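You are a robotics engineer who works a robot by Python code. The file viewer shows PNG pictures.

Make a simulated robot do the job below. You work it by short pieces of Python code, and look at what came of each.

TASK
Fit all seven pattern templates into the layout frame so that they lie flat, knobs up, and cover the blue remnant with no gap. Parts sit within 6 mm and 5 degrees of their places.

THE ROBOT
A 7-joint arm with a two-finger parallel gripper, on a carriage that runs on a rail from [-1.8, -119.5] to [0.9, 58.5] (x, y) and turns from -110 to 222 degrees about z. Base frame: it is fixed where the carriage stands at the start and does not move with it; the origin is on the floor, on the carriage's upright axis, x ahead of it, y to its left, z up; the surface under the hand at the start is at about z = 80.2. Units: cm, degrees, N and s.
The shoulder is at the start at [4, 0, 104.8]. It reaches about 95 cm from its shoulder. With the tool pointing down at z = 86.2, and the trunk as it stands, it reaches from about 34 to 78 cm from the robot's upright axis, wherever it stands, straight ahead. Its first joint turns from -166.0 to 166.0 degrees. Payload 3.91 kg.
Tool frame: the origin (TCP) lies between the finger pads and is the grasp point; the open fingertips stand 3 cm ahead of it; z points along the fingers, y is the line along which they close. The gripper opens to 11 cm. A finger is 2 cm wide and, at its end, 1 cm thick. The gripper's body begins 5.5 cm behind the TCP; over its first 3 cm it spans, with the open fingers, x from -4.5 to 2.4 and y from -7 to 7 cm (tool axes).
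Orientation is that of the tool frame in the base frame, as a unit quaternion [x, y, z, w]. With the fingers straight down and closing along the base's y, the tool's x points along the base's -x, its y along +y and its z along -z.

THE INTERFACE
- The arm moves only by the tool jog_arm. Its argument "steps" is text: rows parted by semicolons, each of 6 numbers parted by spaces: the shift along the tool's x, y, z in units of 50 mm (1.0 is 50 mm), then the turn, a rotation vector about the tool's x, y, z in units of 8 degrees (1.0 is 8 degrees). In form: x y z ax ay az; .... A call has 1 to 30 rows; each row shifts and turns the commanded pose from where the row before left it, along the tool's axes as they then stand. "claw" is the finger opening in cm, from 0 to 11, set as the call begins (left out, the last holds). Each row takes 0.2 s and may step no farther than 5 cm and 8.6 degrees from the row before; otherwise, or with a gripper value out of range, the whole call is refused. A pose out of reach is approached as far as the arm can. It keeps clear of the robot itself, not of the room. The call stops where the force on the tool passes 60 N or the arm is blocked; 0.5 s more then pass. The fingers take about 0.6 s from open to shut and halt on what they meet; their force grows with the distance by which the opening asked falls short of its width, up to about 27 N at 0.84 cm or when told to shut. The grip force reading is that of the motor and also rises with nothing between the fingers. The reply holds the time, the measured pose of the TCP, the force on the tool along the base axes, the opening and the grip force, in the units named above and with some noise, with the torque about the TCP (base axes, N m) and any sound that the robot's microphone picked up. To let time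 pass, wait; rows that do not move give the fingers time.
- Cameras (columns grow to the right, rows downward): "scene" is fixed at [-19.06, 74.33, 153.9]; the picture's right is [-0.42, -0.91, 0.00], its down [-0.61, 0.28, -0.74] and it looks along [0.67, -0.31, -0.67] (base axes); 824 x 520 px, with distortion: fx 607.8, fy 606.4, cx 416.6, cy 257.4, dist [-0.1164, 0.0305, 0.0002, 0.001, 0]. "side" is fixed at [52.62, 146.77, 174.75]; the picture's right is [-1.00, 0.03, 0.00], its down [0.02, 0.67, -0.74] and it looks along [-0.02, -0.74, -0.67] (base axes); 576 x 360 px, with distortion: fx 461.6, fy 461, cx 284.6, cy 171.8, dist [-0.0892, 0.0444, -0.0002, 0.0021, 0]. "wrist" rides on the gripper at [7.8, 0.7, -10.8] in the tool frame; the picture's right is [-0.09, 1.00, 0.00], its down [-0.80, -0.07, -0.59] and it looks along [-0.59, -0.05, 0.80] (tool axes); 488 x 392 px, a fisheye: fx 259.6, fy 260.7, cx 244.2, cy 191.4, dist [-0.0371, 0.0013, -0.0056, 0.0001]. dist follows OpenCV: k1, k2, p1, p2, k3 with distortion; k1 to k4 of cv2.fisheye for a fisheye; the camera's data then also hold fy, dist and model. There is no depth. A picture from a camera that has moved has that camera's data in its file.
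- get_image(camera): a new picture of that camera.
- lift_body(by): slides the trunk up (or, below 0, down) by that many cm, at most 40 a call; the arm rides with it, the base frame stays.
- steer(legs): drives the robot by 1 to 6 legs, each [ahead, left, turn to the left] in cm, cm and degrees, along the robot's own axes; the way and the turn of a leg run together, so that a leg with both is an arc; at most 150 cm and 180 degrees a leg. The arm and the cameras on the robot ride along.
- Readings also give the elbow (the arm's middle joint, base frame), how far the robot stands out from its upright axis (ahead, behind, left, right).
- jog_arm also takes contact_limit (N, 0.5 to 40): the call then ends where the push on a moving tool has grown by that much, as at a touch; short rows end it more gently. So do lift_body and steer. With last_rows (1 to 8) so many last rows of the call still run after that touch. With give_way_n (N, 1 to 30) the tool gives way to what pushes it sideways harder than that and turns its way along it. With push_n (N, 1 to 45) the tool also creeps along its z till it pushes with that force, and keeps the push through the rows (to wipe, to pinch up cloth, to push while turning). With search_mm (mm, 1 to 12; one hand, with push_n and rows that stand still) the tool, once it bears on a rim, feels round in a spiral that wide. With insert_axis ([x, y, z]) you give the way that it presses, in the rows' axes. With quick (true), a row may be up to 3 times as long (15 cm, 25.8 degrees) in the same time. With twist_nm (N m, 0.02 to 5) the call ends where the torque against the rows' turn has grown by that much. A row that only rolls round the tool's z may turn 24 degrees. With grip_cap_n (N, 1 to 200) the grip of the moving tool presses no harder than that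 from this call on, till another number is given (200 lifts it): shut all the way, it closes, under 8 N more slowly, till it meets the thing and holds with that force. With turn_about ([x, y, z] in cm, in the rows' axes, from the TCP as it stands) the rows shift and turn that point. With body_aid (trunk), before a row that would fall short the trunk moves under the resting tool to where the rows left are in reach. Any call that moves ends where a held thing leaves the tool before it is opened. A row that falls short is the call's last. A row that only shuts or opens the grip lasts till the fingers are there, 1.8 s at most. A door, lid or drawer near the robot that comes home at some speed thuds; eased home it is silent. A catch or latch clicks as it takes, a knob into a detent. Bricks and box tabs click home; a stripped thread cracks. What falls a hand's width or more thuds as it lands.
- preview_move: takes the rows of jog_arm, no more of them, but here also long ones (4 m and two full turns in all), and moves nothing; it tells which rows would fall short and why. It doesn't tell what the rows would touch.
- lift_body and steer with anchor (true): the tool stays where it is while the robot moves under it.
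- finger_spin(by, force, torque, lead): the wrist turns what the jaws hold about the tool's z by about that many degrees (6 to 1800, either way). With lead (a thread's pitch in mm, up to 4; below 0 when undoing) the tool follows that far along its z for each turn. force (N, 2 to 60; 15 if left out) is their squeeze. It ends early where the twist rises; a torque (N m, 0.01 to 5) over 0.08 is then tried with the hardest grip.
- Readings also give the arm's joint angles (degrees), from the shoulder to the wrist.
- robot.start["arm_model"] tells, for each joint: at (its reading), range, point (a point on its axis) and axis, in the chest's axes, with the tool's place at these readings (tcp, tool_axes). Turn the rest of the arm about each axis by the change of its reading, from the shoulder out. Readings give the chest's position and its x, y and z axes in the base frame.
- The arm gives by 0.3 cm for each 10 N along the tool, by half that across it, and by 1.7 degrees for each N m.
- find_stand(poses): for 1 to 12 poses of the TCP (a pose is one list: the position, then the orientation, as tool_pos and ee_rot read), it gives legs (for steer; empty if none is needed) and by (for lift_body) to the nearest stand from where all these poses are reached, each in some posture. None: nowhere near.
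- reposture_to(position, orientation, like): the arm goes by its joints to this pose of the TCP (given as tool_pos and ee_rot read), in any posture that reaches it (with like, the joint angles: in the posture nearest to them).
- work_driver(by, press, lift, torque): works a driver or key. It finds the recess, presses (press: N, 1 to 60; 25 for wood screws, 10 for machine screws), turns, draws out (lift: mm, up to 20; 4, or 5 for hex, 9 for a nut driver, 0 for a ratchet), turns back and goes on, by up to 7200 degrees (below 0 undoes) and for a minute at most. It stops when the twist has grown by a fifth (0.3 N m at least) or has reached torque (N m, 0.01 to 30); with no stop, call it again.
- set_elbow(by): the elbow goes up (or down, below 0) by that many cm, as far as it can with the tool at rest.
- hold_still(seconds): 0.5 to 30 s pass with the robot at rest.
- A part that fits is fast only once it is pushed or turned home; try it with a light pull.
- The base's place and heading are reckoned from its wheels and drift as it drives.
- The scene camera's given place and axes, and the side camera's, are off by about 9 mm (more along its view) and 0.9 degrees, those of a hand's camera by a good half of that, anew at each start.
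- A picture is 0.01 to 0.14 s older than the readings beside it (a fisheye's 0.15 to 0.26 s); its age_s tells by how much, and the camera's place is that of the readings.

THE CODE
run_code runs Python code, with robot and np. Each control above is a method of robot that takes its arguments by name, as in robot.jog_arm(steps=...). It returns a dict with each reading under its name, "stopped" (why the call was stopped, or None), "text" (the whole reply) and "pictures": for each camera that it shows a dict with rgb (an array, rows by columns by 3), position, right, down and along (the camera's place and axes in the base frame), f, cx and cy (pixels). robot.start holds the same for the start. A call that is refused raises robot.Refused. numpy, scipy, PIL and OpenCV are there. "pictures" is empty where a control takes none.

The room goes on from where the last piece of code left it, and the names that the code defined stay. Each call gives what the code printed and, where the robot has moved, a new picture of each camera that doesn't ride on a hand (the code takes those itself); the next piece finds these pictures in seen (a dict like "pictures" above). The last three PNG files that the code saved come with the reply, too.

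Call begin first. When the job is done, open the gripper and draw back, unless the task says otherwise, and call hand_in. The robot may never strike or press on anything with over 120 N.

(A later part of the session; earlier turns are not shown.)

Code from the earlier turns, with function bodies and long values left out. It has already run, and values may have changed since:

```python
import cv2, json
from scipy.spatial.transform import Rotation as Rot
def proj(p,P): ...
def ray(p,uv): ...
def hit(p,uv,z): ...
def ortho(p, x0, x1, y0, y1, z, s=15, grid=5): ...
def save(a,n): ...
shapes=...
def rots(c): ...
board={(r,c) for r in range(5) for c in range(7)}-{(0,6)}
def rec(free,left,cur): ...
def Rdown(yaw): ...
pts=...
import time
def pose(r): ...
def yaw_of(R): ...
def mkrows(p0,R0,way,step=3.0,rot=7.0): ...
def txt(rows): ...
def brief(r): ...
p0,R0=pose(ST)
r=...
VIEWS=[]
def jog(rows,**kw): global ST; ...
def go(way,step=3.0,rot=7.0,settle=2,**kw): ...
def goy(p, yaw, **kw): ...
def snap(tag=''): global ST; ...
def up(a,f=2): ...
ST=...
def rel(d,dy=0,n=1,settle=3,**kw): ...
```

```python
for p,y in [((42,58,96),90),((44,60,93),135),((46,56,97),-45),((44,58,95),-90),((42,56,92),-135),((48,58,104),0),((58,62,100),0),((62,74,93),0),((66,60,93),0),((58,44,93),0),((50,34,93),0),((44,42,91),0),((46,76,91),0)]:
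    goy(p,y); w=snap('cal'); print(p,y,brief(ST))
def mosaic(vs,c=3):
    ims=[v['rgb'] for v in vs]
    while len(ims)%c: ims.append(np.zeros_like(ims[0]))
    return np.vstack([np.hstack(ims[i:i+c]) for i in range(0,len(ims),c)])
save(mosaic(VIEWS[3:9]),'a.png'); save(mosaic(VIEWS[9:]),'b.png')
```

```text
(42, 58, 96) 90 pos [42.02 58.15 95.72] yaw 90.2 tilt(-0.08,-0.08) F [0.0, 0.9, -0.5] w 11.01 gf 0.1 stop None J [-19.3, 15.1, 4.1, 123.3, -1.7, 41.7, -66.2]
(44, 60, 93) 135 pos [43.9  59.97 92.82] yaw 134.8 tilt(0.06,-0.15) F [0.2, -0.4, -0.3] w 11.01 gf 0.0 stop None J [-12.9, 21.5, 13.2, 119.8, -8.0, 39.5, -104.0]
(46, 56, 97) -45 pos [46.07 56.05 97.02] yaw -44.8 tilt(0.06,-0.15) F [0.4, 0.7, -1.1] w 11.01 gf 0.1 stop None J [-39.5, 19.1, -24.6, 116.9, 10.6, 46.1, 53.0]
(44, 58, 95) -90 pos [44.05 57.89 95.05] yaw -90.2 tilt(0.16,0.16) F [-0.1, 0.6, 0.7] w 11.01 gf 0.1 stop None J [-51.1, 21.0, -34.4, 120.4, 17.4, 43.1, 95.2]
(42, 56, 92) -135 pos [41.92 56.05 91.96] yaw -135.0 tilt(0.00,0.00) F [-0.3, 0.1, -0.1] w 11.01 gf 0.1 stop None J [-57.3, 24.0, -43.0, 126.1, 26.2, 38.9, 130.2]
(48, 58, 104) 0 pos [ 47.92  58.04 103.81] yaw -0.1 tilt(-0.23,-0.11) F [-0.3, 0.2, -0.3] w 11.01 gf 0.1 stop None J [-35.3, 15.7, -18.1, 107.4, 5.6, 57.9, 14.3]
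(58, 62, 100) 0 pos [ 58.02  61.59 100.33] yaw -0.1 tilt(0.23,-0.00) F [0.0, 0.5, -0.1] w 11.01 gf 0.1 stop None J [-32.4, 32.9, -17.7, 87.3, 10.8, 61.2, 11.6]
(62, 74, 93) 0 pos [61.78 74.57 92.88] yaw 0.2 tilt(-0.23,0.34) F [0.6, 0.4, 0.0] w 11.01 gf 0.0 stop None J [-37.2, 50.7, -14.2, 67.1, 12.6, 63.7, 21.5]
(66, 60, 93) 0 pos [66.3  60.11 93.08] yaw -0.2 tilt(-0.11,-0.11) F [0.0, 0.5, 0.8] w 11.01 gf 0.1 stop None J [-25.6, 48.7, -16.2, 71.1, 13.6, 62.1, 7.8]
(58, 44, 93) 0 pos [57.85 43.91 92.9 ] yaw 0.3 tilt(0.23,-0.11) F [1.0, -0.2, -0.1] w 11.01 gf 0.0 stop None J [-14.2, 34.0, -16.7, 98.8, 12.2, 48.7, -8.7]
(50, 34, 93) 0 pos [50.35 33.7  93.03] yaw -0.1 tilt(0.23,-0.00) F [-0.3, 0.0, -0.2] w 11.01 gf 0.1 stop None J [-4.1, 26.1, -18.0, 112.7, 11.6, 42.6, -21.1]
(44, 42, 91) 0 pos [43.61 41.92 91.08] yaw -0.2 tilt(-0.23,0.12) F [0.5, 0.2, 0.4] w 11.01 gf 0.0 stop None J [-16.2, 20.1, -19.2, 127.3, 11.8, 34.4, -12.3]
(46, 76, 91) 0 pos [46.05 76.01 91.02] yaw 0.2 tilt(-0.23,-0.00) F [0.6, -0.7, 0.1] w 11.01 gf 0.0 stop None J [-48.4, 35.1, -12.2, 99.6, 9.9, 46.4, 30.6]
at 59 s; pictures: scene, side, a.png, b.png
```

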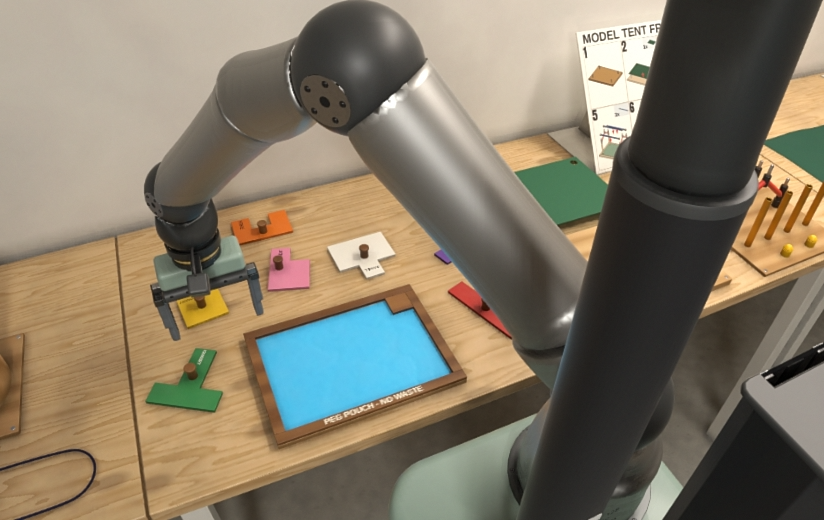

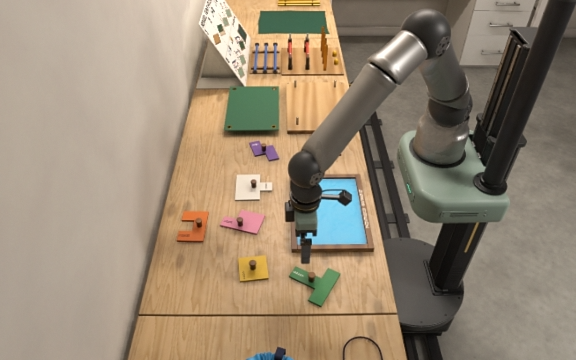

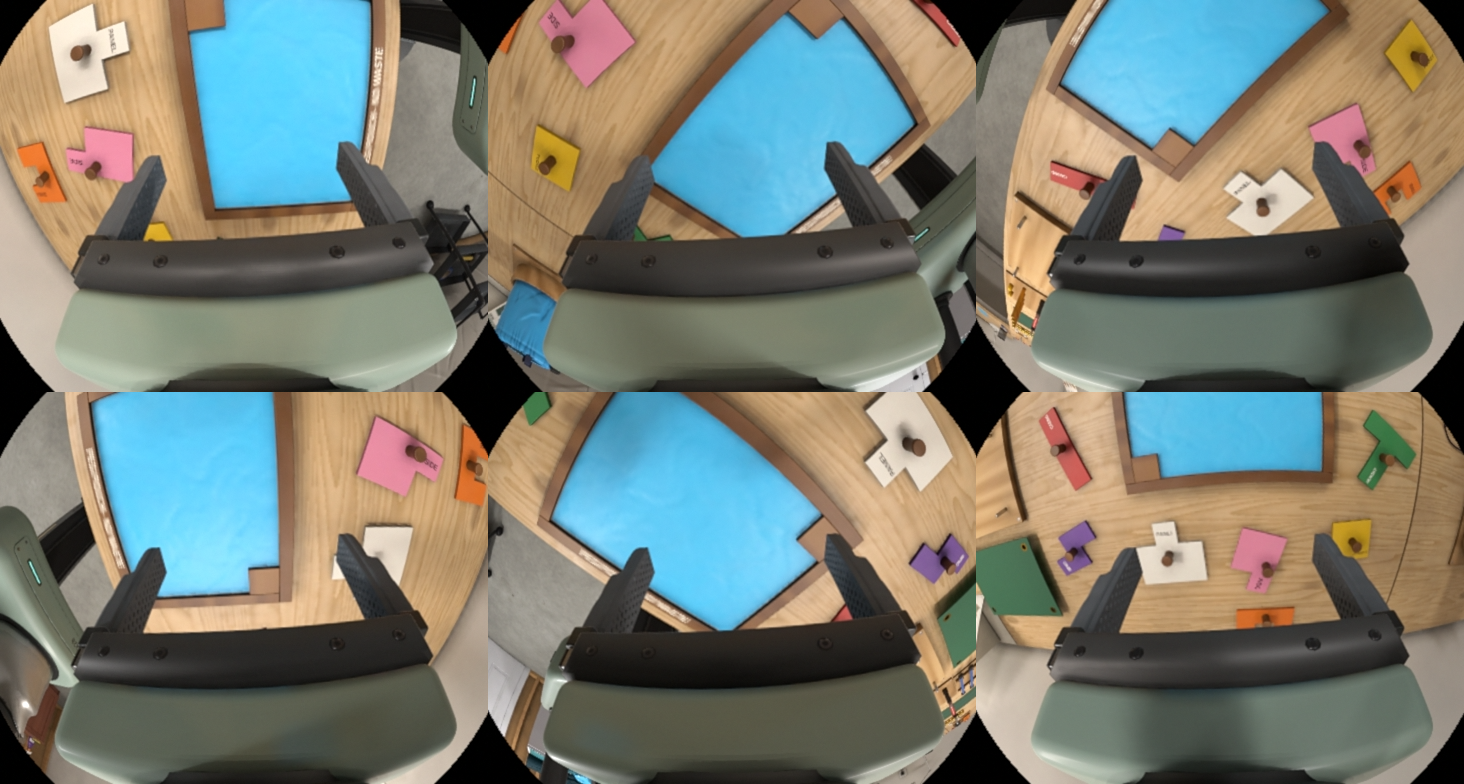

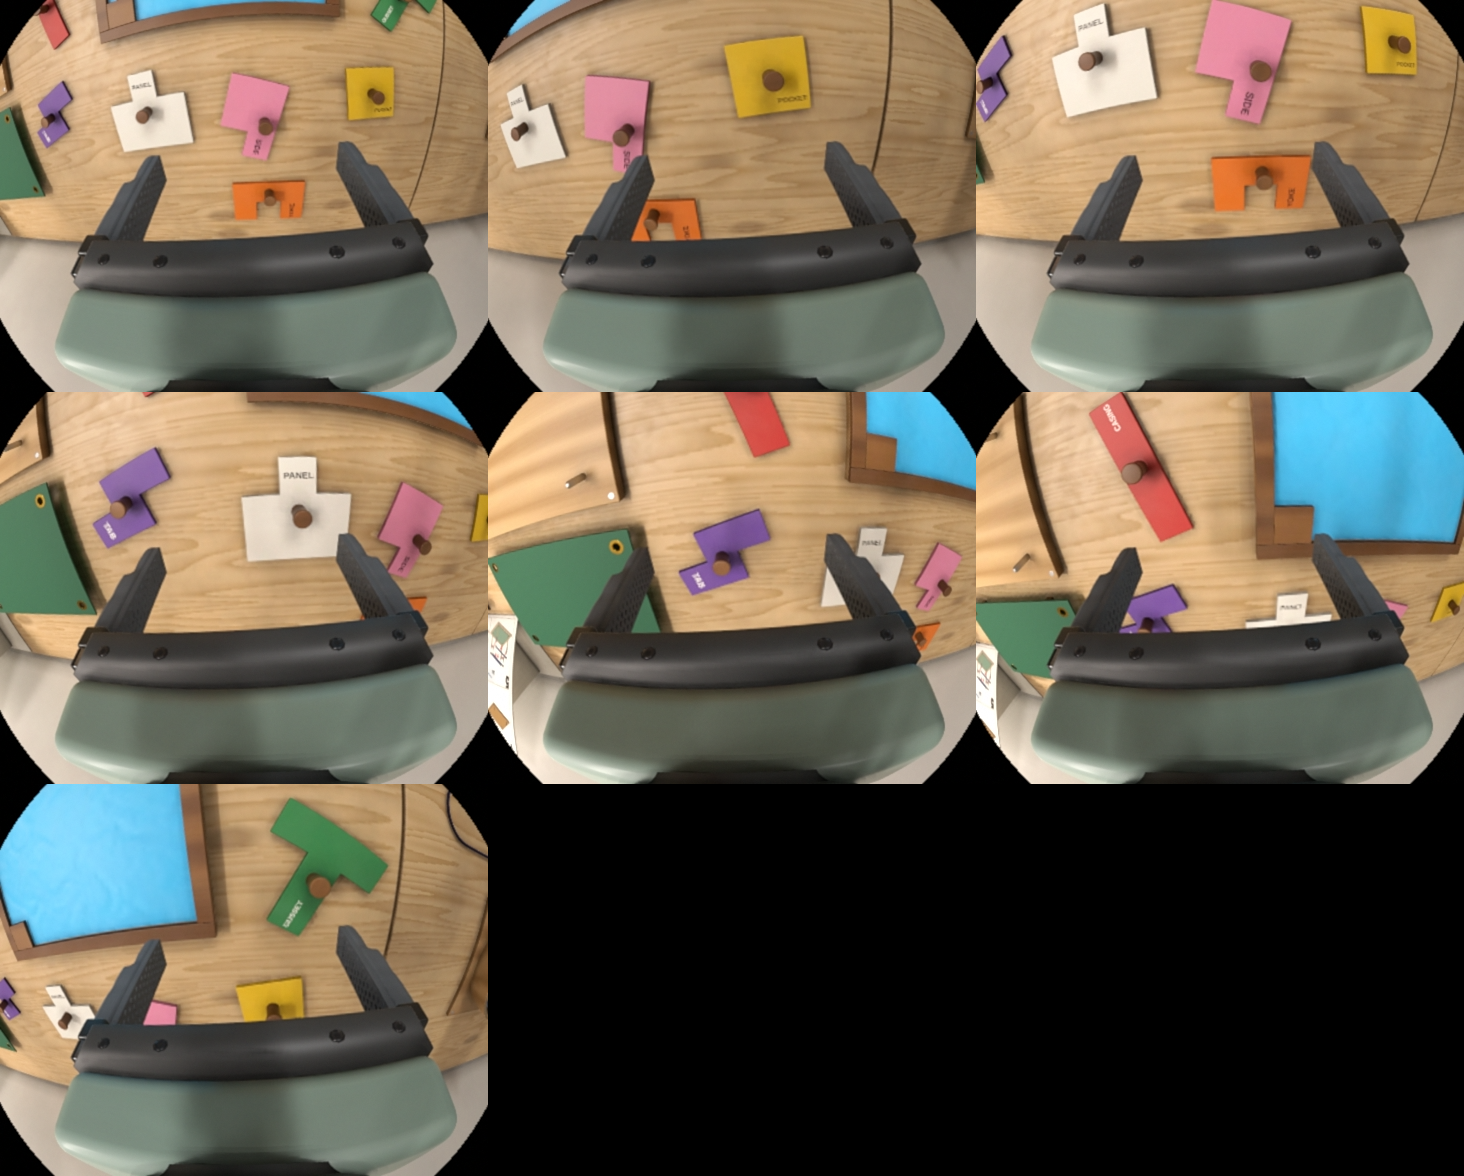

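```python
save(np.hstack([up(VIEWS[12]['rgb'][40:190,70:220],5),up(VIEWS[12]['rgb'][40:190,220:370],5)]),'a.png')
save(np.hstack([up(VIEWS[14]['rgb'][0:180,90:240],5),up(VIEWS[14]['rgb'][0:180,250:400],5)]),'b.png')
save(np.hstack([ortho(VIEWS[i],24,68,42,76,80.8,s=14) for i in (0,3,6)]),'c.png')
for v in VIEWS[:6]:
    Rc=np.stack([v['right'],v['down'],v['along']],1)
    print(np.round(v['tR'].inv().apply(v['position']-v['tp']),3),np.round((v['tR'].inv().as_matrix()@Rc).T,4).tolist())
```

```text
[  7.653   0.763 -10.726] [[-0.0884, 0.9961, -0.0001], [-0.7986, -0.0709, -0.5976], [-0.5952, -0.0527, 0.8018]]
[  7.846   0.699 -10.951] [[-0.0875, 0.9962, -0.0001], [-0.8001, -0.0702, -0.5958], [-0.5935, -0.0521, 0.8032]]
[  7.759   0.648 -10.825] [[-0.0877, 0.9962, 0.0001], [-0.8009, -0.0705, -0.5946], [-0.5924, -0.0523, 0.804]]
[  7.893   0.768 -10.768] [[-0.089, 0.9961, 0.001], [-0.8004, -0.071, -0.5953], [-0.5929, -0.0538, 0.8035]]
[  7.717   0.73  -10.819] [[-0.0872, 0.9962, -0.0025], [-0.802, -0.0715, -0.5931], [-0.5909, -0.0497, 0.8052]]
[  7.713   0.628 -10.751] [[-0.0911, 0.9958, -0.0001], [-0.8002, -0.0734, -0.5951], [-0.5927, -0.0541, 0.8036]]
at 59 s; pictures: a.png, b.png, c.png
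```

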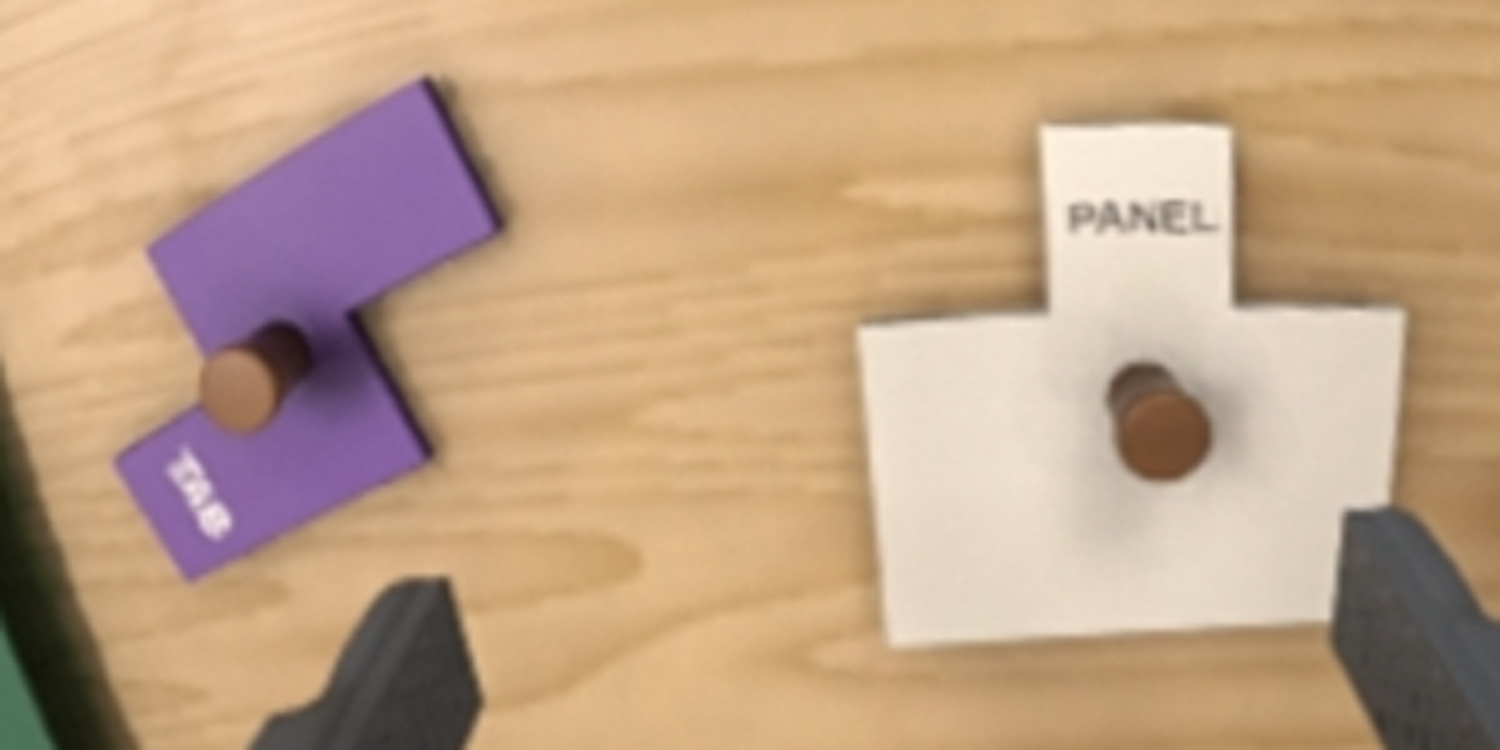

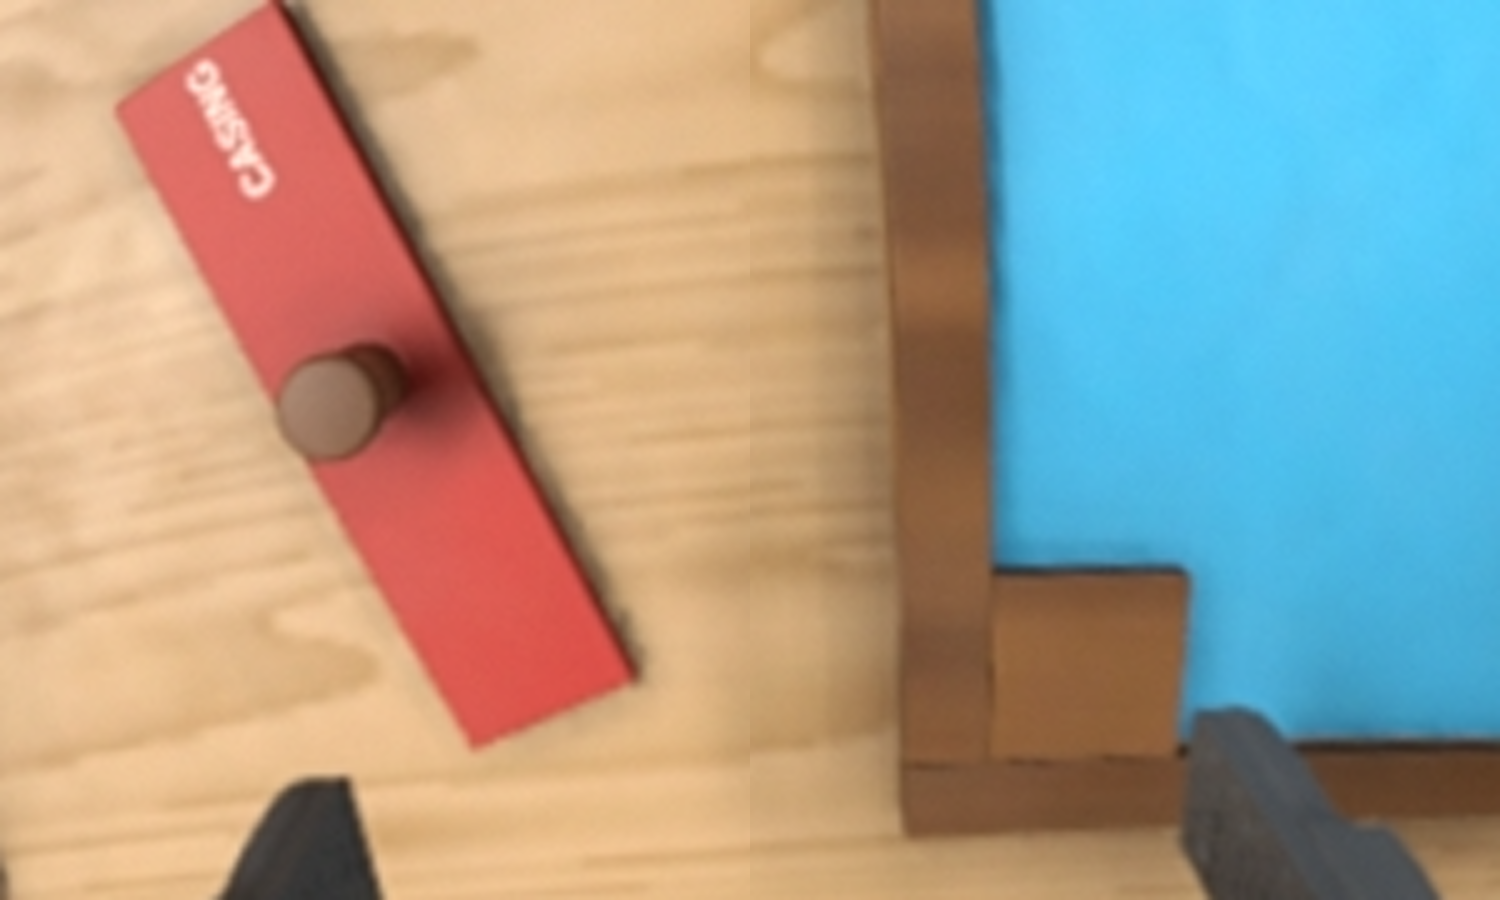

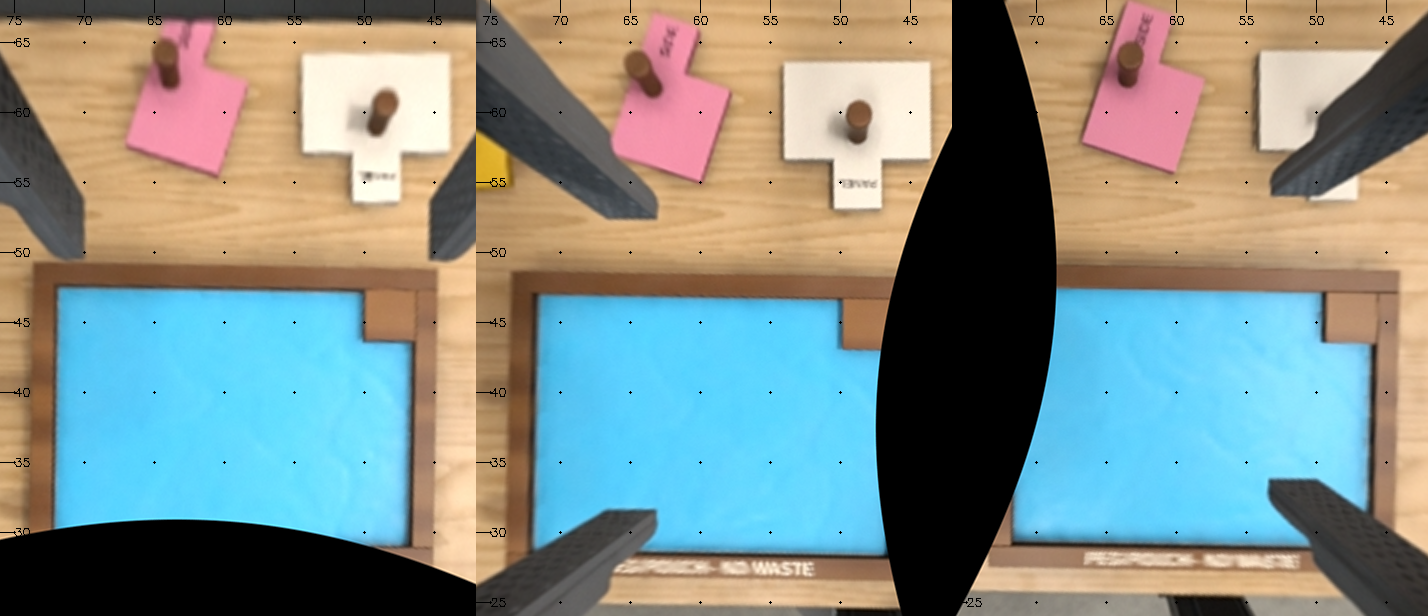

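```python
from scipy.optimize import least_squares
from scipy.ndimage import map_coordinates, gaussian_filter1d
def outline(cells):
    # ccw polygon in (x,y) cell units; cell (r,c) centre at (-r,-c)
    E={}
    cs={(-r,-c) for r,c in cells}
    for x,y in cs:
        if (x,y-1) not in cs: E[(x-.5,y-.5)]=(x+.5,y-.5)
        if (x+1,y) not in cs: E[(x+.5,y-.5)]=(x+.5,y+.5)
        if (x,y+1) not in cs: E[(x+.5,y+.5)]=(x-.5,y+.5)
        if (x-1,y) not in cs: E[(x-.5,y+.5)]=(x-.5,y-.5)
    s=min(E);P=[s];q=E[s]
    while q!=s: P.append(q);q=E[q]
    P=np.array(P);keep=[]
    for i in range(len(P)):
        a=P[i]-P[i-1];b=P[(i+1)%len(P)]-P[i]
        if abs(a[0]*b[1]-a[1]*b[0])>0: keep.append(i)
    return P[keep]
def samples(P,per=8,m=0.12):
    pts=[];ns=[];ids=[]
    for i in range(len(P)):
        a,b=P[i],P[(i+1)%len(P)];L=np.linalg.norm(b-a);t=(b-a)/L
        for s in np.linspace(m,L-m,int(L*per)): pts.append(a+t*s);ns.append([t[1],-t[0]]);ids.append(i)
    return np.array(pts),np.array(ns),np.array(ids)
names=list(shapes)
CEN={n:np.mean([(-r,-c) for r,c in shapes[n]],0) for n in names}
OUT={n:outline(shapes[n])-CEN[n] for n in names}
SMP={n:samples(OUT[n]) for n in names}
FOUT=outline(sorted(board))-np.array([-2,-3]); FSMP=samples(FOUT,per=5)
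def R2(d): a=np.radians(d);return np.array([[np.cos(a),-np.sin(a)],[np.sin(a),np.cos(a)]])
# nominal mount
Ms=[];Ts=[]
for v in VIEWS:
    v['Rc']=Rot.from_matrix(np.stack([v['right'],v['down'],v['along']],1))
    Ms.append((v['tR'].inv()*v['Rc']).as_quat()); Ts.append(v['tR'].inv().apply(v['position']-v['tp']))
MR0=Rot.from_quat(Ms).mean(); MT0=np.mean(Ts,0); print(MT0,np.std(Ts,0))
AM=robot.start['arm_model']
def fk(J):
    p=np.array(AM['tcp']);R=Rot.from_matrix(np.array(AM['tool_axes']).T)
    for i in range(6,-1,-1):
        a=np.array(AM['axis'][i]);q=np.array(AM['point'][i]);r=Rot.from_rotvec(a/np.linalg.norm(a)*np.radians(J[i]-AM['at'][i]))
        p=q+r.apply(p-q);R=r*R
    c=Rot.from_euler('z',0.011);return c.apply(p)+np.array([0.58,42.85,104.75]),c*R
for v in VIEWS:
    Rt=v['Rc']*MR0.inv(); pt=v['position']-Rt.apply(MT0); pf,Rf=fk(v['J'])
    print(np.round(v['tp']-pf,2),np.round(pt-pf,2),np.round(np.degrees((v['tR']*Rf.inv()).as_rotvec()),2),np.round(np.degrees((Rt*Rf.inv()).as_rotvec()),2))
GM=np.zeros((392,488),np.uint8)
cv2.fillPoly(GM,[np.array([[0,392],[40,330],[66,265],[76,232],[96,226],[116,178],[130,170],[144,150],[165,150],[172,180],[152,235],[355,222],[331,172],[333,136],[358,136],[374,157],[386,160],[412,212],[428,214],[440,260],[488,392]])],1)
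yy,xx=np.mgrid[:392,:488]; GM[np.hypot(xx-244,yy-191)>250]=1
o=VIEWS[0]['rgb'].copy(); o[GM>0]//=2; save(up(o),'a.png')
```

```text
[  7.7785308    0.69228852 -10.82498863] [0.06633074 0.10761541 0.07153142]
[ 0.25 -0.85  0.11] [ 0.4  -0.79  0.04] [-0.03  0.22 -1.08] [-0.05  0.05 -1.1 ]
[ 0.28 -0.85  0.03] [ 0.22 -0.85  0.16] [ 0.07  0.05 -1.23] [ 0.05  0.   -1.2 ]
[ 0.39 -0.76  0.1 ] [ 0.44 -0.78  0.1 ] [ 0.05 -0.08 -1.2 ] [ 0.01 -0.06 -1.18]
[ 0.54 -0.83  0.16] [ 0.49 -0.94  0.1 ] [-0.    0.06 -1.2 ] [ 0.01 -0.01 -1.26]
[ 0.42 -0.85 -0.02] [ 0.34 -0.87 -0.05] [ 0.11  0.05 -1.21] [-0.08  0.05 -1.16]
[ 0.41 -0.91  0.25] [ 0.39 -1.02  0.18] [ 0.05  0.01 -1.16] [ 0.05  0.02 -1.34]
[ 0.46 -0.91  0.15] [ 0.24 -0.84  0.12] [-0.02  0.05 -1.27] [ 0.12  0.01 -1.22]
[ 0.34 -0.83  0.02] [ 0.35 -0.91  0.12] [ 0.02 -0.03 -1.31] [-0.01 -0.02 -1.28]
[ 0.37 -0.91 -0.03] [ 0.4  -0.92  0.04] [ 0.    0.13 -1.28] [ 0.03  0.09 -1.23]
[ 0.46 -1.34  0.05] [ 0.44 -1.25 -0.03] [-0.03  0.06 -1.34] [-0.03  0.13 -1.33]
[ 0.83 -1.23  0.09] [ 0.75 -1.37  0.14] [ 0.08  0.02 -1.32] [-0.02  0.02 -1.23]
[ 0.53 -1.5   0.1 ] [ 0.47 -1.31  0.03] [ 0.01  0.08 -1.33] [-0.04 -0.04 -1.37]
[-0.   -1.15  0.  ] [ 0.07 -1.1   0.05] [ 0.    0.05 -1.14] [ 0.01  0.09 -1.15]
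[-0.14 -1.04  0.09] [-0.1  -0.91 -0.  ] [ 0.06  0.07 -1.12] [ 0.08  0.06 -1.16]
[ 0.02 -0.92  0.07] [ 0.03 -0.99  0.15] [-0.04  0.04 -1.45] [ 0.03  0.04 -1.47]
[ 0.77 -0.98 -0.03] [ 0.71 -1.1   0.02] [-0.1   0.08 -1.3 ] [-0.11  0.08 -1.26]
at 59 s; pictures: a.png
```

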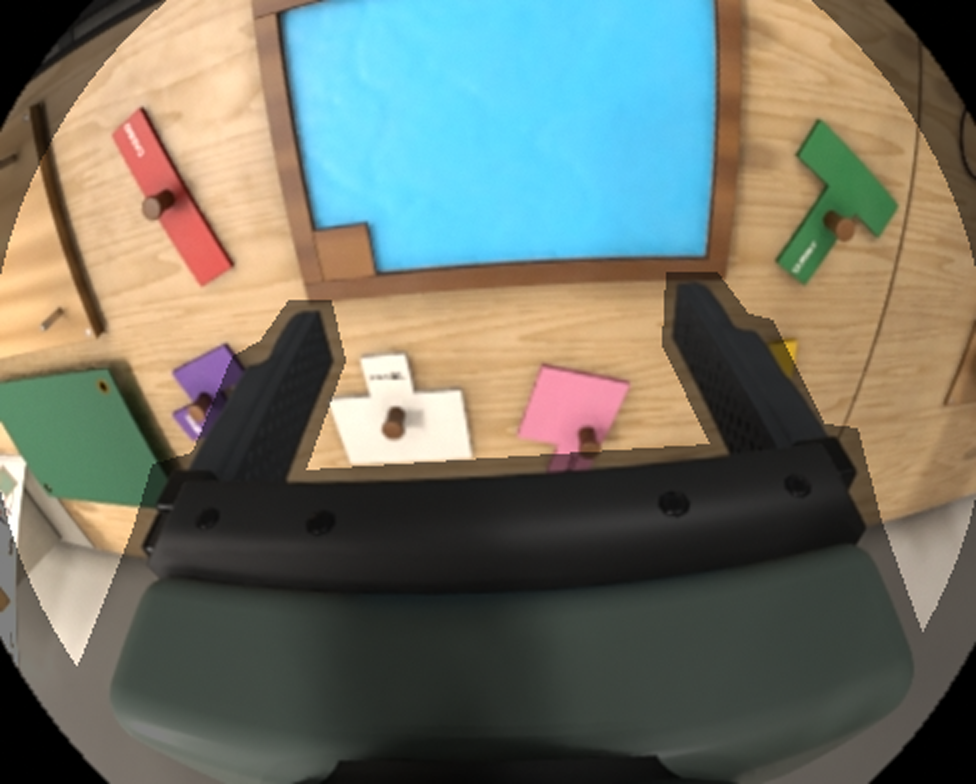

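```python
def fk(J):
    p=np.array(AM['tcp']);R=Rot.from_matrix(np.array(AM['tool_axes']).T)
    for i in range(6,-1,-1):
        a=np.array(AM['axis'][i]);q=np.array(AM['point'][i]);r=Rot.from_rotvec(a/np.linalg.norm(a)*np.radians(J[i]-AM['at'][i]))
        p=q+r.apply(p-q);R=r*R
    c=Rot.from_euler('z',-0.011);return c.apply(p)+np.array([0.58,42.85,104.75])+FKO,c*R
FKO=np.zeros(3)
d=np.array([v['tp']-fk(v['J'])[0] for v in VIEWS]); FKO=d.mean(0); print(FKO,d.std(0))
def prep(v):
    v['Rc']=Rot.from_matrix(np.stack([v['right'],v['down'],v['along']],1))
    Rt=v['Rc']*MR0.inv(); pt=v['position']-Rt.apply(MT0); pf,Rf=fk(v['J'])
    v['P']=(v['tp']+pt+pf)/3; v['R']=Rot.from_quat([Rt.as_quat(),v['tR'].as_quat(),Rf.as_quat()]).mean()
    v['f32']=v['rgb'].astype(np.float32); v['d']=np.zeros(6)
for v in VIEWS: prep(v)
def cam(v,m,d=None):
    if d is None: d=v['d']
    R=Rot.from_rotvec(np.radians(d[3:]))*v['R']; P=v['P']+d[:3]
    Rc=(R*MR0*Rot.from_rotvec(np.radians(m[3:]))).as_matrix()
    return dict(position=P+R.apply(MT0+m[:3]),right=Rc[:,0],down=Rc[:,1],along=Rc[:,2],f=v['f'],fy=v['fy'],cx=v['cx'],cy=v['cy'],dist=v['dist'],model='fisheye',rgb=v['rgb'])
G=dict(C=3.6,g=0.08,zt=80.7,zf=80.7,zw=81.3,e=0.1,bx=0.,by=0.,m=np.zeros(6),frame=np.array([38.3,58.9,-0.9]),
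 orange=np.array([74.8,63.9,-2.]),pink=np.array([60.8,62.7,-17.]),white=np.array([59.8,49,0.]),yellow=np.array([58.6,78.3,4.5]),green=np.array([42.9,83.3,-31.]),purple=np.array([55.7,32.4,17.]),red=np.array([38.4,35.6,17.]))
def piece_pts(n,G,pp=None,z=None):
    pp=G[n] if pp is None else pp
    p,ns,ids=SMP[n]; Rm=R2(pp[2]); xy=(p*G['C']-ns*G['g'])@Rm.T+pp[:2]
    return np.c_[xy,np.full(len(xy),G['zt'] if z is None else z)],np.c_[ns@Rm.T,np.zeros(len(xy))]
def frame_pts(G,cpos):
    p,ns,ids=FSMP; q=p*G['C']+ns*G['e']
    bxm=(np.abs(p[:,0]-1.5)<1e-6)&(ns[:,0]>.5); bym=(np.abs(p[:,1]+2.5)<1e-6)&(ns[:,1]<-.5)
    q[bxm,0]+=G['bx']; q[bym,1]-=G['by']
    Rm=R2(G['frame'][2]); xy=q@Rm.T+G['frame'][:2]; nn=ns@Rm.T
    vis=((cpos[:2]-xy)*nn).sum(1)<0
    return np.c_[xy,np.where(vis,G['zf'],G['zw'])],np.c_[nn,np.zeros(len(xy))]
def colscore(n,c):
    r,g,b=c[...,0],c[...,1],c[...,2]; s=r+g+b+1e-3
    if n=='frame': return (b>1.5*r)&(g>1.25*r)&(b>90)
    if n=='red': return (r>1.75*g)&(r>1.75*b)&(g<1.3*b)&(r>100)
    if n=='orange': return (r>1.6*g)&(g>1.5*b)&(r>140)
    if n=='yellow': return (b<0.48*g)&(g>0.68*r)&(r>130)
    if n=='green': return (g>1.35*r)&(g>1.2*b)
    if n=='purple': return (b>1.4*g)&(r>1.15*g)&(b>1.05*r)
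    if n=='pink': return (r>1.25*g)&(b>1.05*g)&(r>1.1*b)&(r>150)
    if n=='white': return (b>0.8*r)&(b<1.1*r)&(g>0.9*r)&(r>140)
def measure(v,c,n,P,N,W,mask=None):
    mask=GM if mask is None else mask
    u=proj(c,P); T=np.cross(N,[0,0,1.]); t=proj(c,P+T*.05)-u; t/=np.linalg.norm(t,axis=1,keepdims=True)
    nn=np.c_[t[:,1],-t[:,0]]; nn*=np.sign(((proj(c,P+N*.05)-u)*nn).sum(1))[:,None]
    s=np.arange(-W-4,W+4.01,.25); Q=u[:,None]+nn[:,None]*s[None,:,None]
    ok=(Q[...,0].min(1)>1)&(Q[...,0].max(1)<486)&(Q[...,1].min(1)>1)&(Q[...,1].max(1)<390)&((P-c['position'])@c['along']>2)
    idx=[];meas=[]
    if not ok.any(): return np.array([],int),np.zeros((0,2)),np.zeros((0,2))
    Qf=Q.astype(np.float32)
    prof=sum(cv2.remap(v['f32'],Qf[...,0]+np.float32(k)*t[:,None,0].astype(np.float32),Qf[...,1]+np.float32(k)*t[:,None,1].astype(np.float32),cv2.INTER_CUBIC) for k in(-.7,0,.7))/3
    for i in np.where(ok)[0]:
        pr=prof[i]; ins=colscore(n,pr)
        tr=np.where(ins[:-1]&~ins[1:])[0]; tr=[j for j in tr if 14<=j<len(s)-14 and ins[j-12:j].all() and not ins[j+4:j+12].any()]
        if not tr: continue
        j=min(tr,key=lambda j:abs(s[j]))
        qq=np.round(Q[i,j-12:j+13]).astype(int)
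        if mask[qq[:,1],qq[:,0]].any(): continue
        gr=np.linalg.norm(gaussian_filter1d(pr,2,axis=0,order=1),axis=1)
        lo,hi=j-11,j+7; seg=gr[lo:hi+1]
        pk=[k for k in range(lo,hi+1) if gr[k]>=gr[k-1] and gr[k]>gr[k+1] and gr[k]>0.45*seg.max()]
        if not pk: continue
        k=pk[0]; dd=0.5*(gr[k-1]-gr[k+1])/(gr[k-1]-2*gr[k]+gr[k+1])
        idx.append(i); meas.append(u[i]+nn[i]*(s[k]+.25*dd))
    idx=np.array(idx,int)
    return idx,np.array(meas).reshape(-1,2),nn[idx]
def objpts(n,G,c): return frame_pts(G,c['position']) if n=='frame' else piece_pts(n,G)
def fit(views,G,keys,objs,W,perview=True,sp=0.05,sr=0.06,verbose=True):
    obs=[]
    for vi,v in enumerate(views):
        c=cam(v,G['m'])
        for n in objs:
            P,N=objpts(n,G,c); idx,me,nn=measure(v,c,n,P,N,W,v.get('mask'))
            if len(idx)>=5: obs.append((vi,n,idx,me,nn))
    sz=[np.size(G[k]) for k in keys]; ng=sum(sz)
    x0=np.concatenate([np.ravel(G[k]) for k in keys]+([v['d'] for v in views] if perview else []))
    def unp(x):
        H=dict(G);o=0
        for k,s in zip(keys,sz): H[k]=x[o:o+s].copy() if s>1 else float(x[o]);o+=s
        return H,(x[o:].reshape(-1,6) if perview else [v['d'] for v in views])
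    def res(x,split=False):
        H,D=unp(x);cs=[cam(v,H['m'],d) for v,d in zip(views,D)];out=[]
        for vi,n,idx,me,nn in obs:
            P,_=objpts(n,H,cs[vi]); out.append(((proj(cs[vi],P[idx])-me)*nn).sum(1))
        if split: return out
        r=np.concatenate(out); r=np.sign(r)*np.sqrt(2*(np.sqrt(1+(r/.3)**2)-1))*.3   # soft l1
        pri=[r/1.0,(x[:ng]-x0[:ng])*0.05]
        if perview: pri.append((np.array(D)/np.array([sp]*3+[sr]*3)).ravel())
        return np.concatenate(pri)
    s=least_squares(res,x0,max_nfev=12,x_scale=1.0)
    H,D=unp(s.x); G.update(H)
    if perview:
        for v,d in zip(views,D): v['d']=d.copy()
    r=np.concatenate(res(s.x,True))
    if verbose: print('n',len(r),'med',np.median(np.abs(r)).round(3),'rms',r.std().round(3))
    return obs,res(s.x,True)
t0=time.time()
allo=names+['frame']
fit(VIEWS,G,['m','zt','zf']+allo,allo,9,perview=False)
fit(VIEWS,G,['m','zt','zf','zw','C','g','e']+allo,allo,5,perview=False)
obs,rs=fit(VIEWS,G,['m','zt','zf','zw','C','g','e','bx','by']+allo,allo,2.5)
print(time.time()-t0); print({k:np.round(v,3) for k,v in G.items()})
for v in VIEWS: print(np.round(v['d'],2))
```

```text
[0.0533336  0.05581337 0.07272629] [0.06703315 0.06390645 0.07524509]
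n 4455 med 0.21 rms 1.001
n 4596 med 0.184 rms 0.589
n 4637 med 0.121 rms 0.481
19.872684955596924
{'C': np.float64(3.595), 'g': np.float64(0.08), 'zt': np.float64(82.667), 'zf': np.float64(83.065), 'zw': np.float64(83.437), 'e': np.float64(0.039), 'bx': np.float64(0.032), 'by': np.float64(0.013), 'm': array([ 0.108, -0.213, -2.165,  0.038, -0.186, -0.253]), 'frame': array([37.983, 58.955, -0.872]), 'orange': array([74.719, 63.55 , -2.286]), 'pink': array([ 61.12 ,  62.342, -18.116]), 'white': array([59.959, 48.682,  0.285]), 'yellow': array([58.469, 77.845,  6.104]), 'green': array([ 43.   ,  82.547, -31.38 ]), 'purple': array([56.175, 31.823, 16.626]), 'red': array([38.845, 35.131, 18.097])}
[ 0.01  0.02 -0.01  0.01  0.01 -0.02]
[ 0.01 -0.02 -0.02  0.01  0.01  0.01]
[ 0.01 -0.04  0.    0.    0.01 -0.06]
[ 0.01 -0.01 -0.01  0.02 -0.01 -0.04]
[-0.04 -0.03  0.05 -0.   -0.01  0.07]
[-0.02 -0.01 -0.02 -0.01  0.   -0.01]
[ 0.   -0.02 -0.05  0.   -0.01 -0.03]
[-0.02  0.06 -0.    0.01 -0.02 -0.02]
[ 0.03 -0.    0.04 -0.01  0.01  0.04]
[ 0.03  0.03  0.03  0.01 -0.03  0.05]
[-0.01 -0.01  0.02 -0.01 -0.   -0.  ]
[ 0.01 -0.04  0.   -0.01  0.    0.03]
[-0.02  0.03 -0.03  0.01  0.01 -0.01]
[ 0.    0.02  0.01 -0.   -0.01 -0.  ]
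[ 0.    0.01 -0.01  0.02 -0.01 -0.01]
[-0.01  0.02 -0.02 -0.01 -0.    0.01]
at 59 s; pictures: none, as the robot has not moved
```

```python
_snap=snap
def snap(tag=''):
    v=_snap(tag); prep(v); return v
n0=len(VIEWS)
goy((50,62,99),0)
for p,rv in [((52,58,98),(0,25,0)),((52,52,98),(-22,5,0)),((52,64,98),(22,5,0)),((50,58,100),(0,-15,0))]:
    go([(p,Rot.from_rotvec(np.radians(rv))*Rdown(0))]); snap('tilt'); print(brief(ST))
goy((52,56,97),0)
for k in('zt','zf','zw'): G[k]-=2.165
G['m'][2]=0
fit(VIEWS,G,['m','zt','zf','zw','C','g','e']+allo,allo,6,perview=False)
obs,rs=fit(VIEWS,G,['m','zt','zf','zw','C','g','e','bx','by']+allo,allo,2.5)
print({k:np.round(v,3) for k,v in G.items()})
for v in VIEWS[n0:]: print(np.round(v['d'],2))
def draw(v,G,objs,f=3,c=None):
    c=cam(v,G['m']) if c is None else c; o=up(v['rgb'],f)
    for n in objs:
        P,N=objpts(n,G,c)
        for q in proj(c,P):
            if abs(q).max()<600: cv2.circle(o,tuple(np.round((q+.5)*f-.5).astype(int)),1,(0,0,0) if n!='frame' else (255,255,0),-1)
    return o
save(draw(VIEWS[n0],G,allo),'a.png'); save(draw(VIEWS[3],G,allo),'b.png')
```

```text
pos [52.07 58.2  97.82] yaw -0.0 tilt(-24.05,-0.11) F [0.3, 0.2, 0.6] w 11.01 gf 0.0 stop None J [-25.7, 37.5, -14.6, 86.3, 13.8, 82.1, 6.6]
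pos [52.   52.   98.08] yaw -1.0 tilt(-5.06,-21.04) F [0.9, 0.1, -0.2] w 11.01 gf 0.1 stop None J [-37.7, 30.2, -24.2, 100.0, -8.4, 63.0, 19.3]
pos [52.02 63.75 97.87] yaw 1.2 tilt(-4.79,21.03) F [0.3, -0.4, 0.4] w 11.01 gf 0.1 stop None J [-21.5, 27.4, -7.1, 102.4, 31.9, 54.3, -5.6]
pos [50.01 58.   99.95] yaw 0.1 tilt(14.78,0.36) F [0.8, 0.1, -0.6] w 11.01 gf 0.0 stop None J [-39.5, 15.4, -20.7, 116.8, 1.0, 34.6, 18.7]
n 6043 med 0.141 rms 0.569
n 6089 med 0.123 rms 0.469
{'C': np.float64(3.593), 'g': np.float64(0.079), 'zt': np.float64(80.536), 'zf': np.float64(80.925), 'zw': np.float64(81.296), 'e': np.float64(0.042), 'bx': np.float64(0.029), 'by': np.float64(0.016), 'm': array([ 0.105, -0.216, -0.031,  0.041, -0.192, -0.238]), 'frame': array([37.991, 58.959, -0.878]), 'orange': array([74.717, 63.544, -2.335]), 'pink': array([ 61.126,  62.339, -18.115]), 'white': array([59.959, 48.679,  0.273]), 'yellow': array([58.472, 77.845,  6.136]), 'green': array([ 43.005,  82.543, -31.415]), 'purple': array([56.169, 31.824, 16.6  ]), 'red': array([38.827, 35.13 , 18.092])}
[-0.02 -0.01 -0.01  0.    0.02  0.02]
[ 0.05  0.01 -0.02 -0.01 -0.01  0.04]
[-0.01  0.02  0.02  0.04  0.02 -0.05]
[-0.04 -0.03  0.03  0.   -0.01 -0.03]
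at 71 s; pictures: scene, side, a.png, b.png
```

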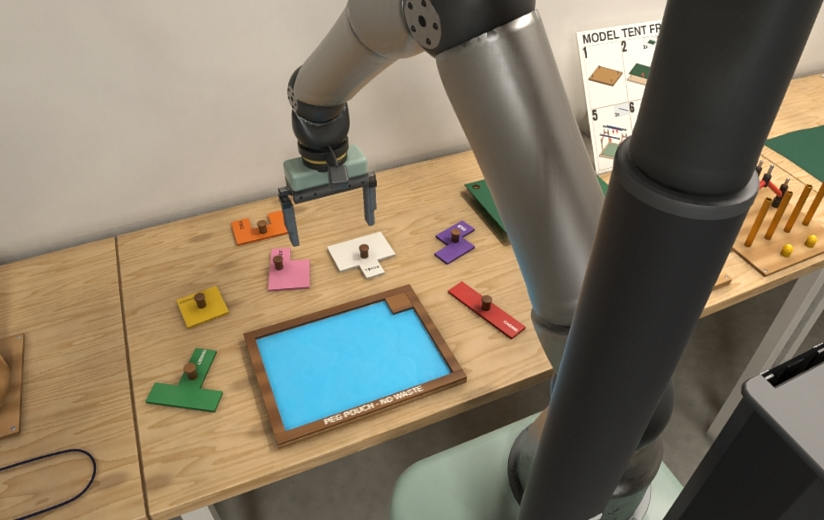

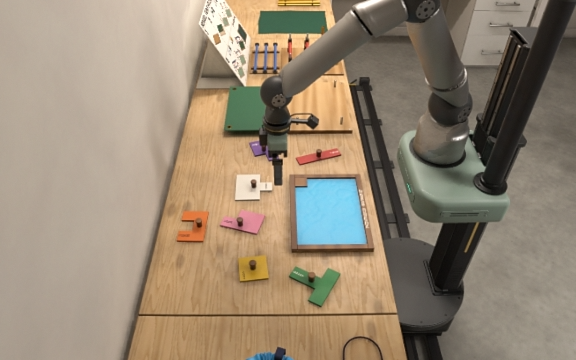

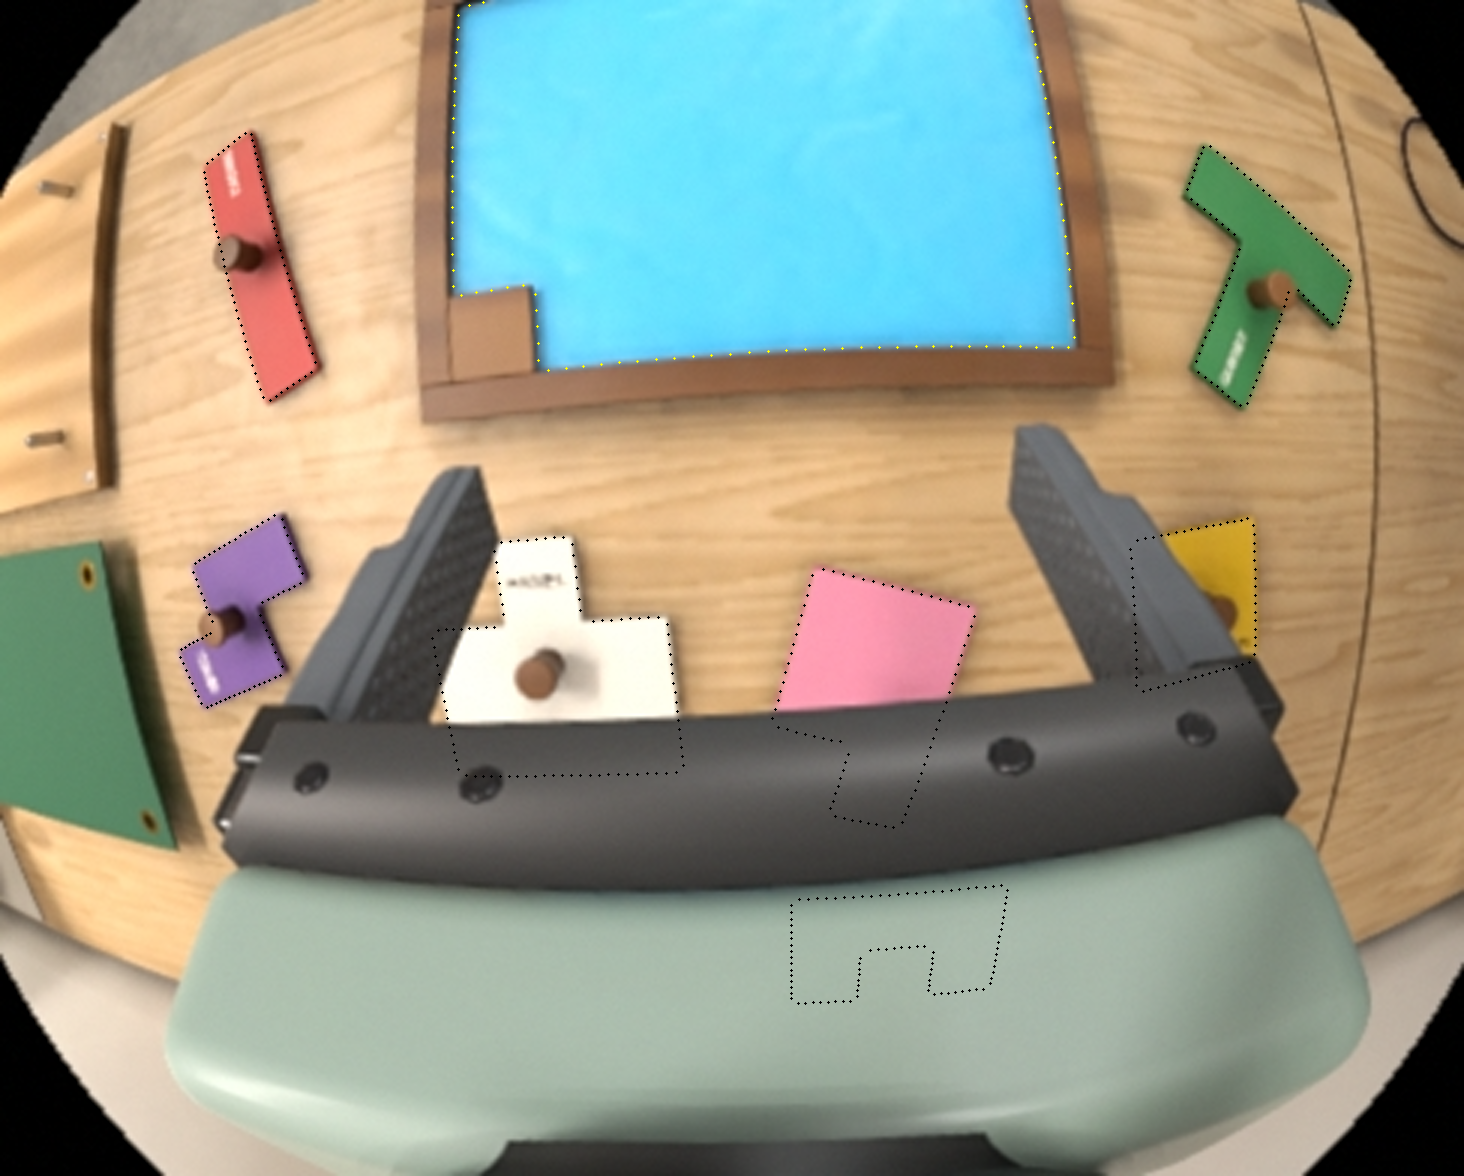

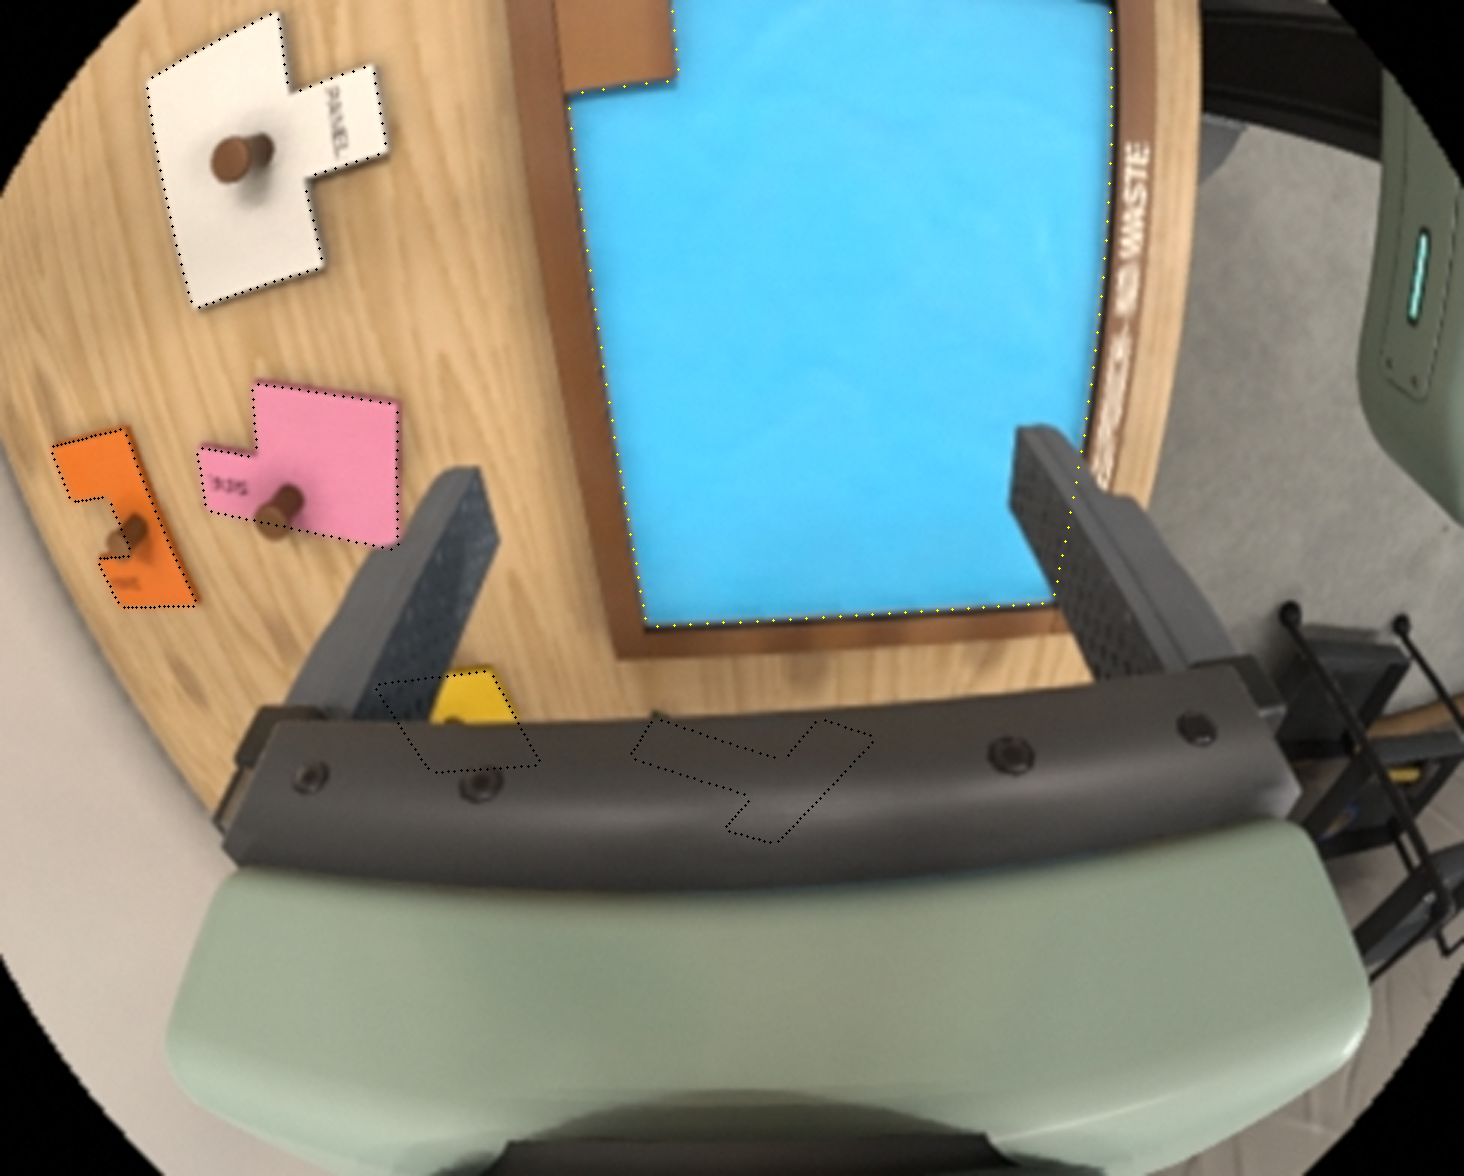

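```python
KC={'orange':(1,1),'pink':(1,0),'white':(1,1),'yellow':(.5,.5),'green':(1,1),'purple':(.5,1),'red':(1.5,0)}
KL={n:(np.array([-KC[n][0],-KC[n][1]])-CEN[n])*3.6 for n in names}
def knob(n,pp=None):
    pp=G[n] if pp is None else pp
    return pp[:2]+R2(pp[2])@KL[n]
def circ(c,xy,z,r,N=40):
    a=np.linspace(0,2*np.pi,N,endpoint=False); return proj(c,np.c_[xy[0]+r*np.cos(a),xy[1]+r*np.sin(a),np.full(N,z)])
tiles=[]
for n in names:
    k=knob(n); print(n,k.round(2)); cand=[]
    for v in VIEWS:
        c=cam(v,G['m']); u=proj(c,np.r_[k,82.]); 
        if 22<u[0]<466 and 22<u[1]<370 and not GM[int(u[1]),int(u[0])]: cand.append((np.linalg.norm(c['position']-np.r_[k,82]),len(cand),v,c,u))
    cand.sort(key=lambda t:t[0]); row=[]
    for _,_,v,c,u in cand[:4]:
        x0,y0=int(u[0])-22,int(u[1])-22; f=5; o=up(v['rgb'][y0:y0+44,x0:x0+44],f)
        for z,r,col in((G['zt'],.7,(0,255,255)),(83.0,.8,(0,255,0))):
            for q in circ(c,k,z,r,20): cv2.circle(o,tuple(np.round((q-[x0,y0]+.5)*f-.5).astype(int)),1,col,-1)
        row.append(o)
    while len(row)<4: row.append(np.zeros((220,220,3),np.uint8))
    tiles.append(np.vstack(row))
save(np.hstack(tiles),'a.png')
```

```text
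orange [73.28 63.6 ]
pink [62.26 63.48]
white [58.93 48.67]
yellow [58.47 77.85]
green [44.23 81.79]
purple [56.17 31.82]
red [38.83 35.13]
at 71 s; pictures: a.png
```

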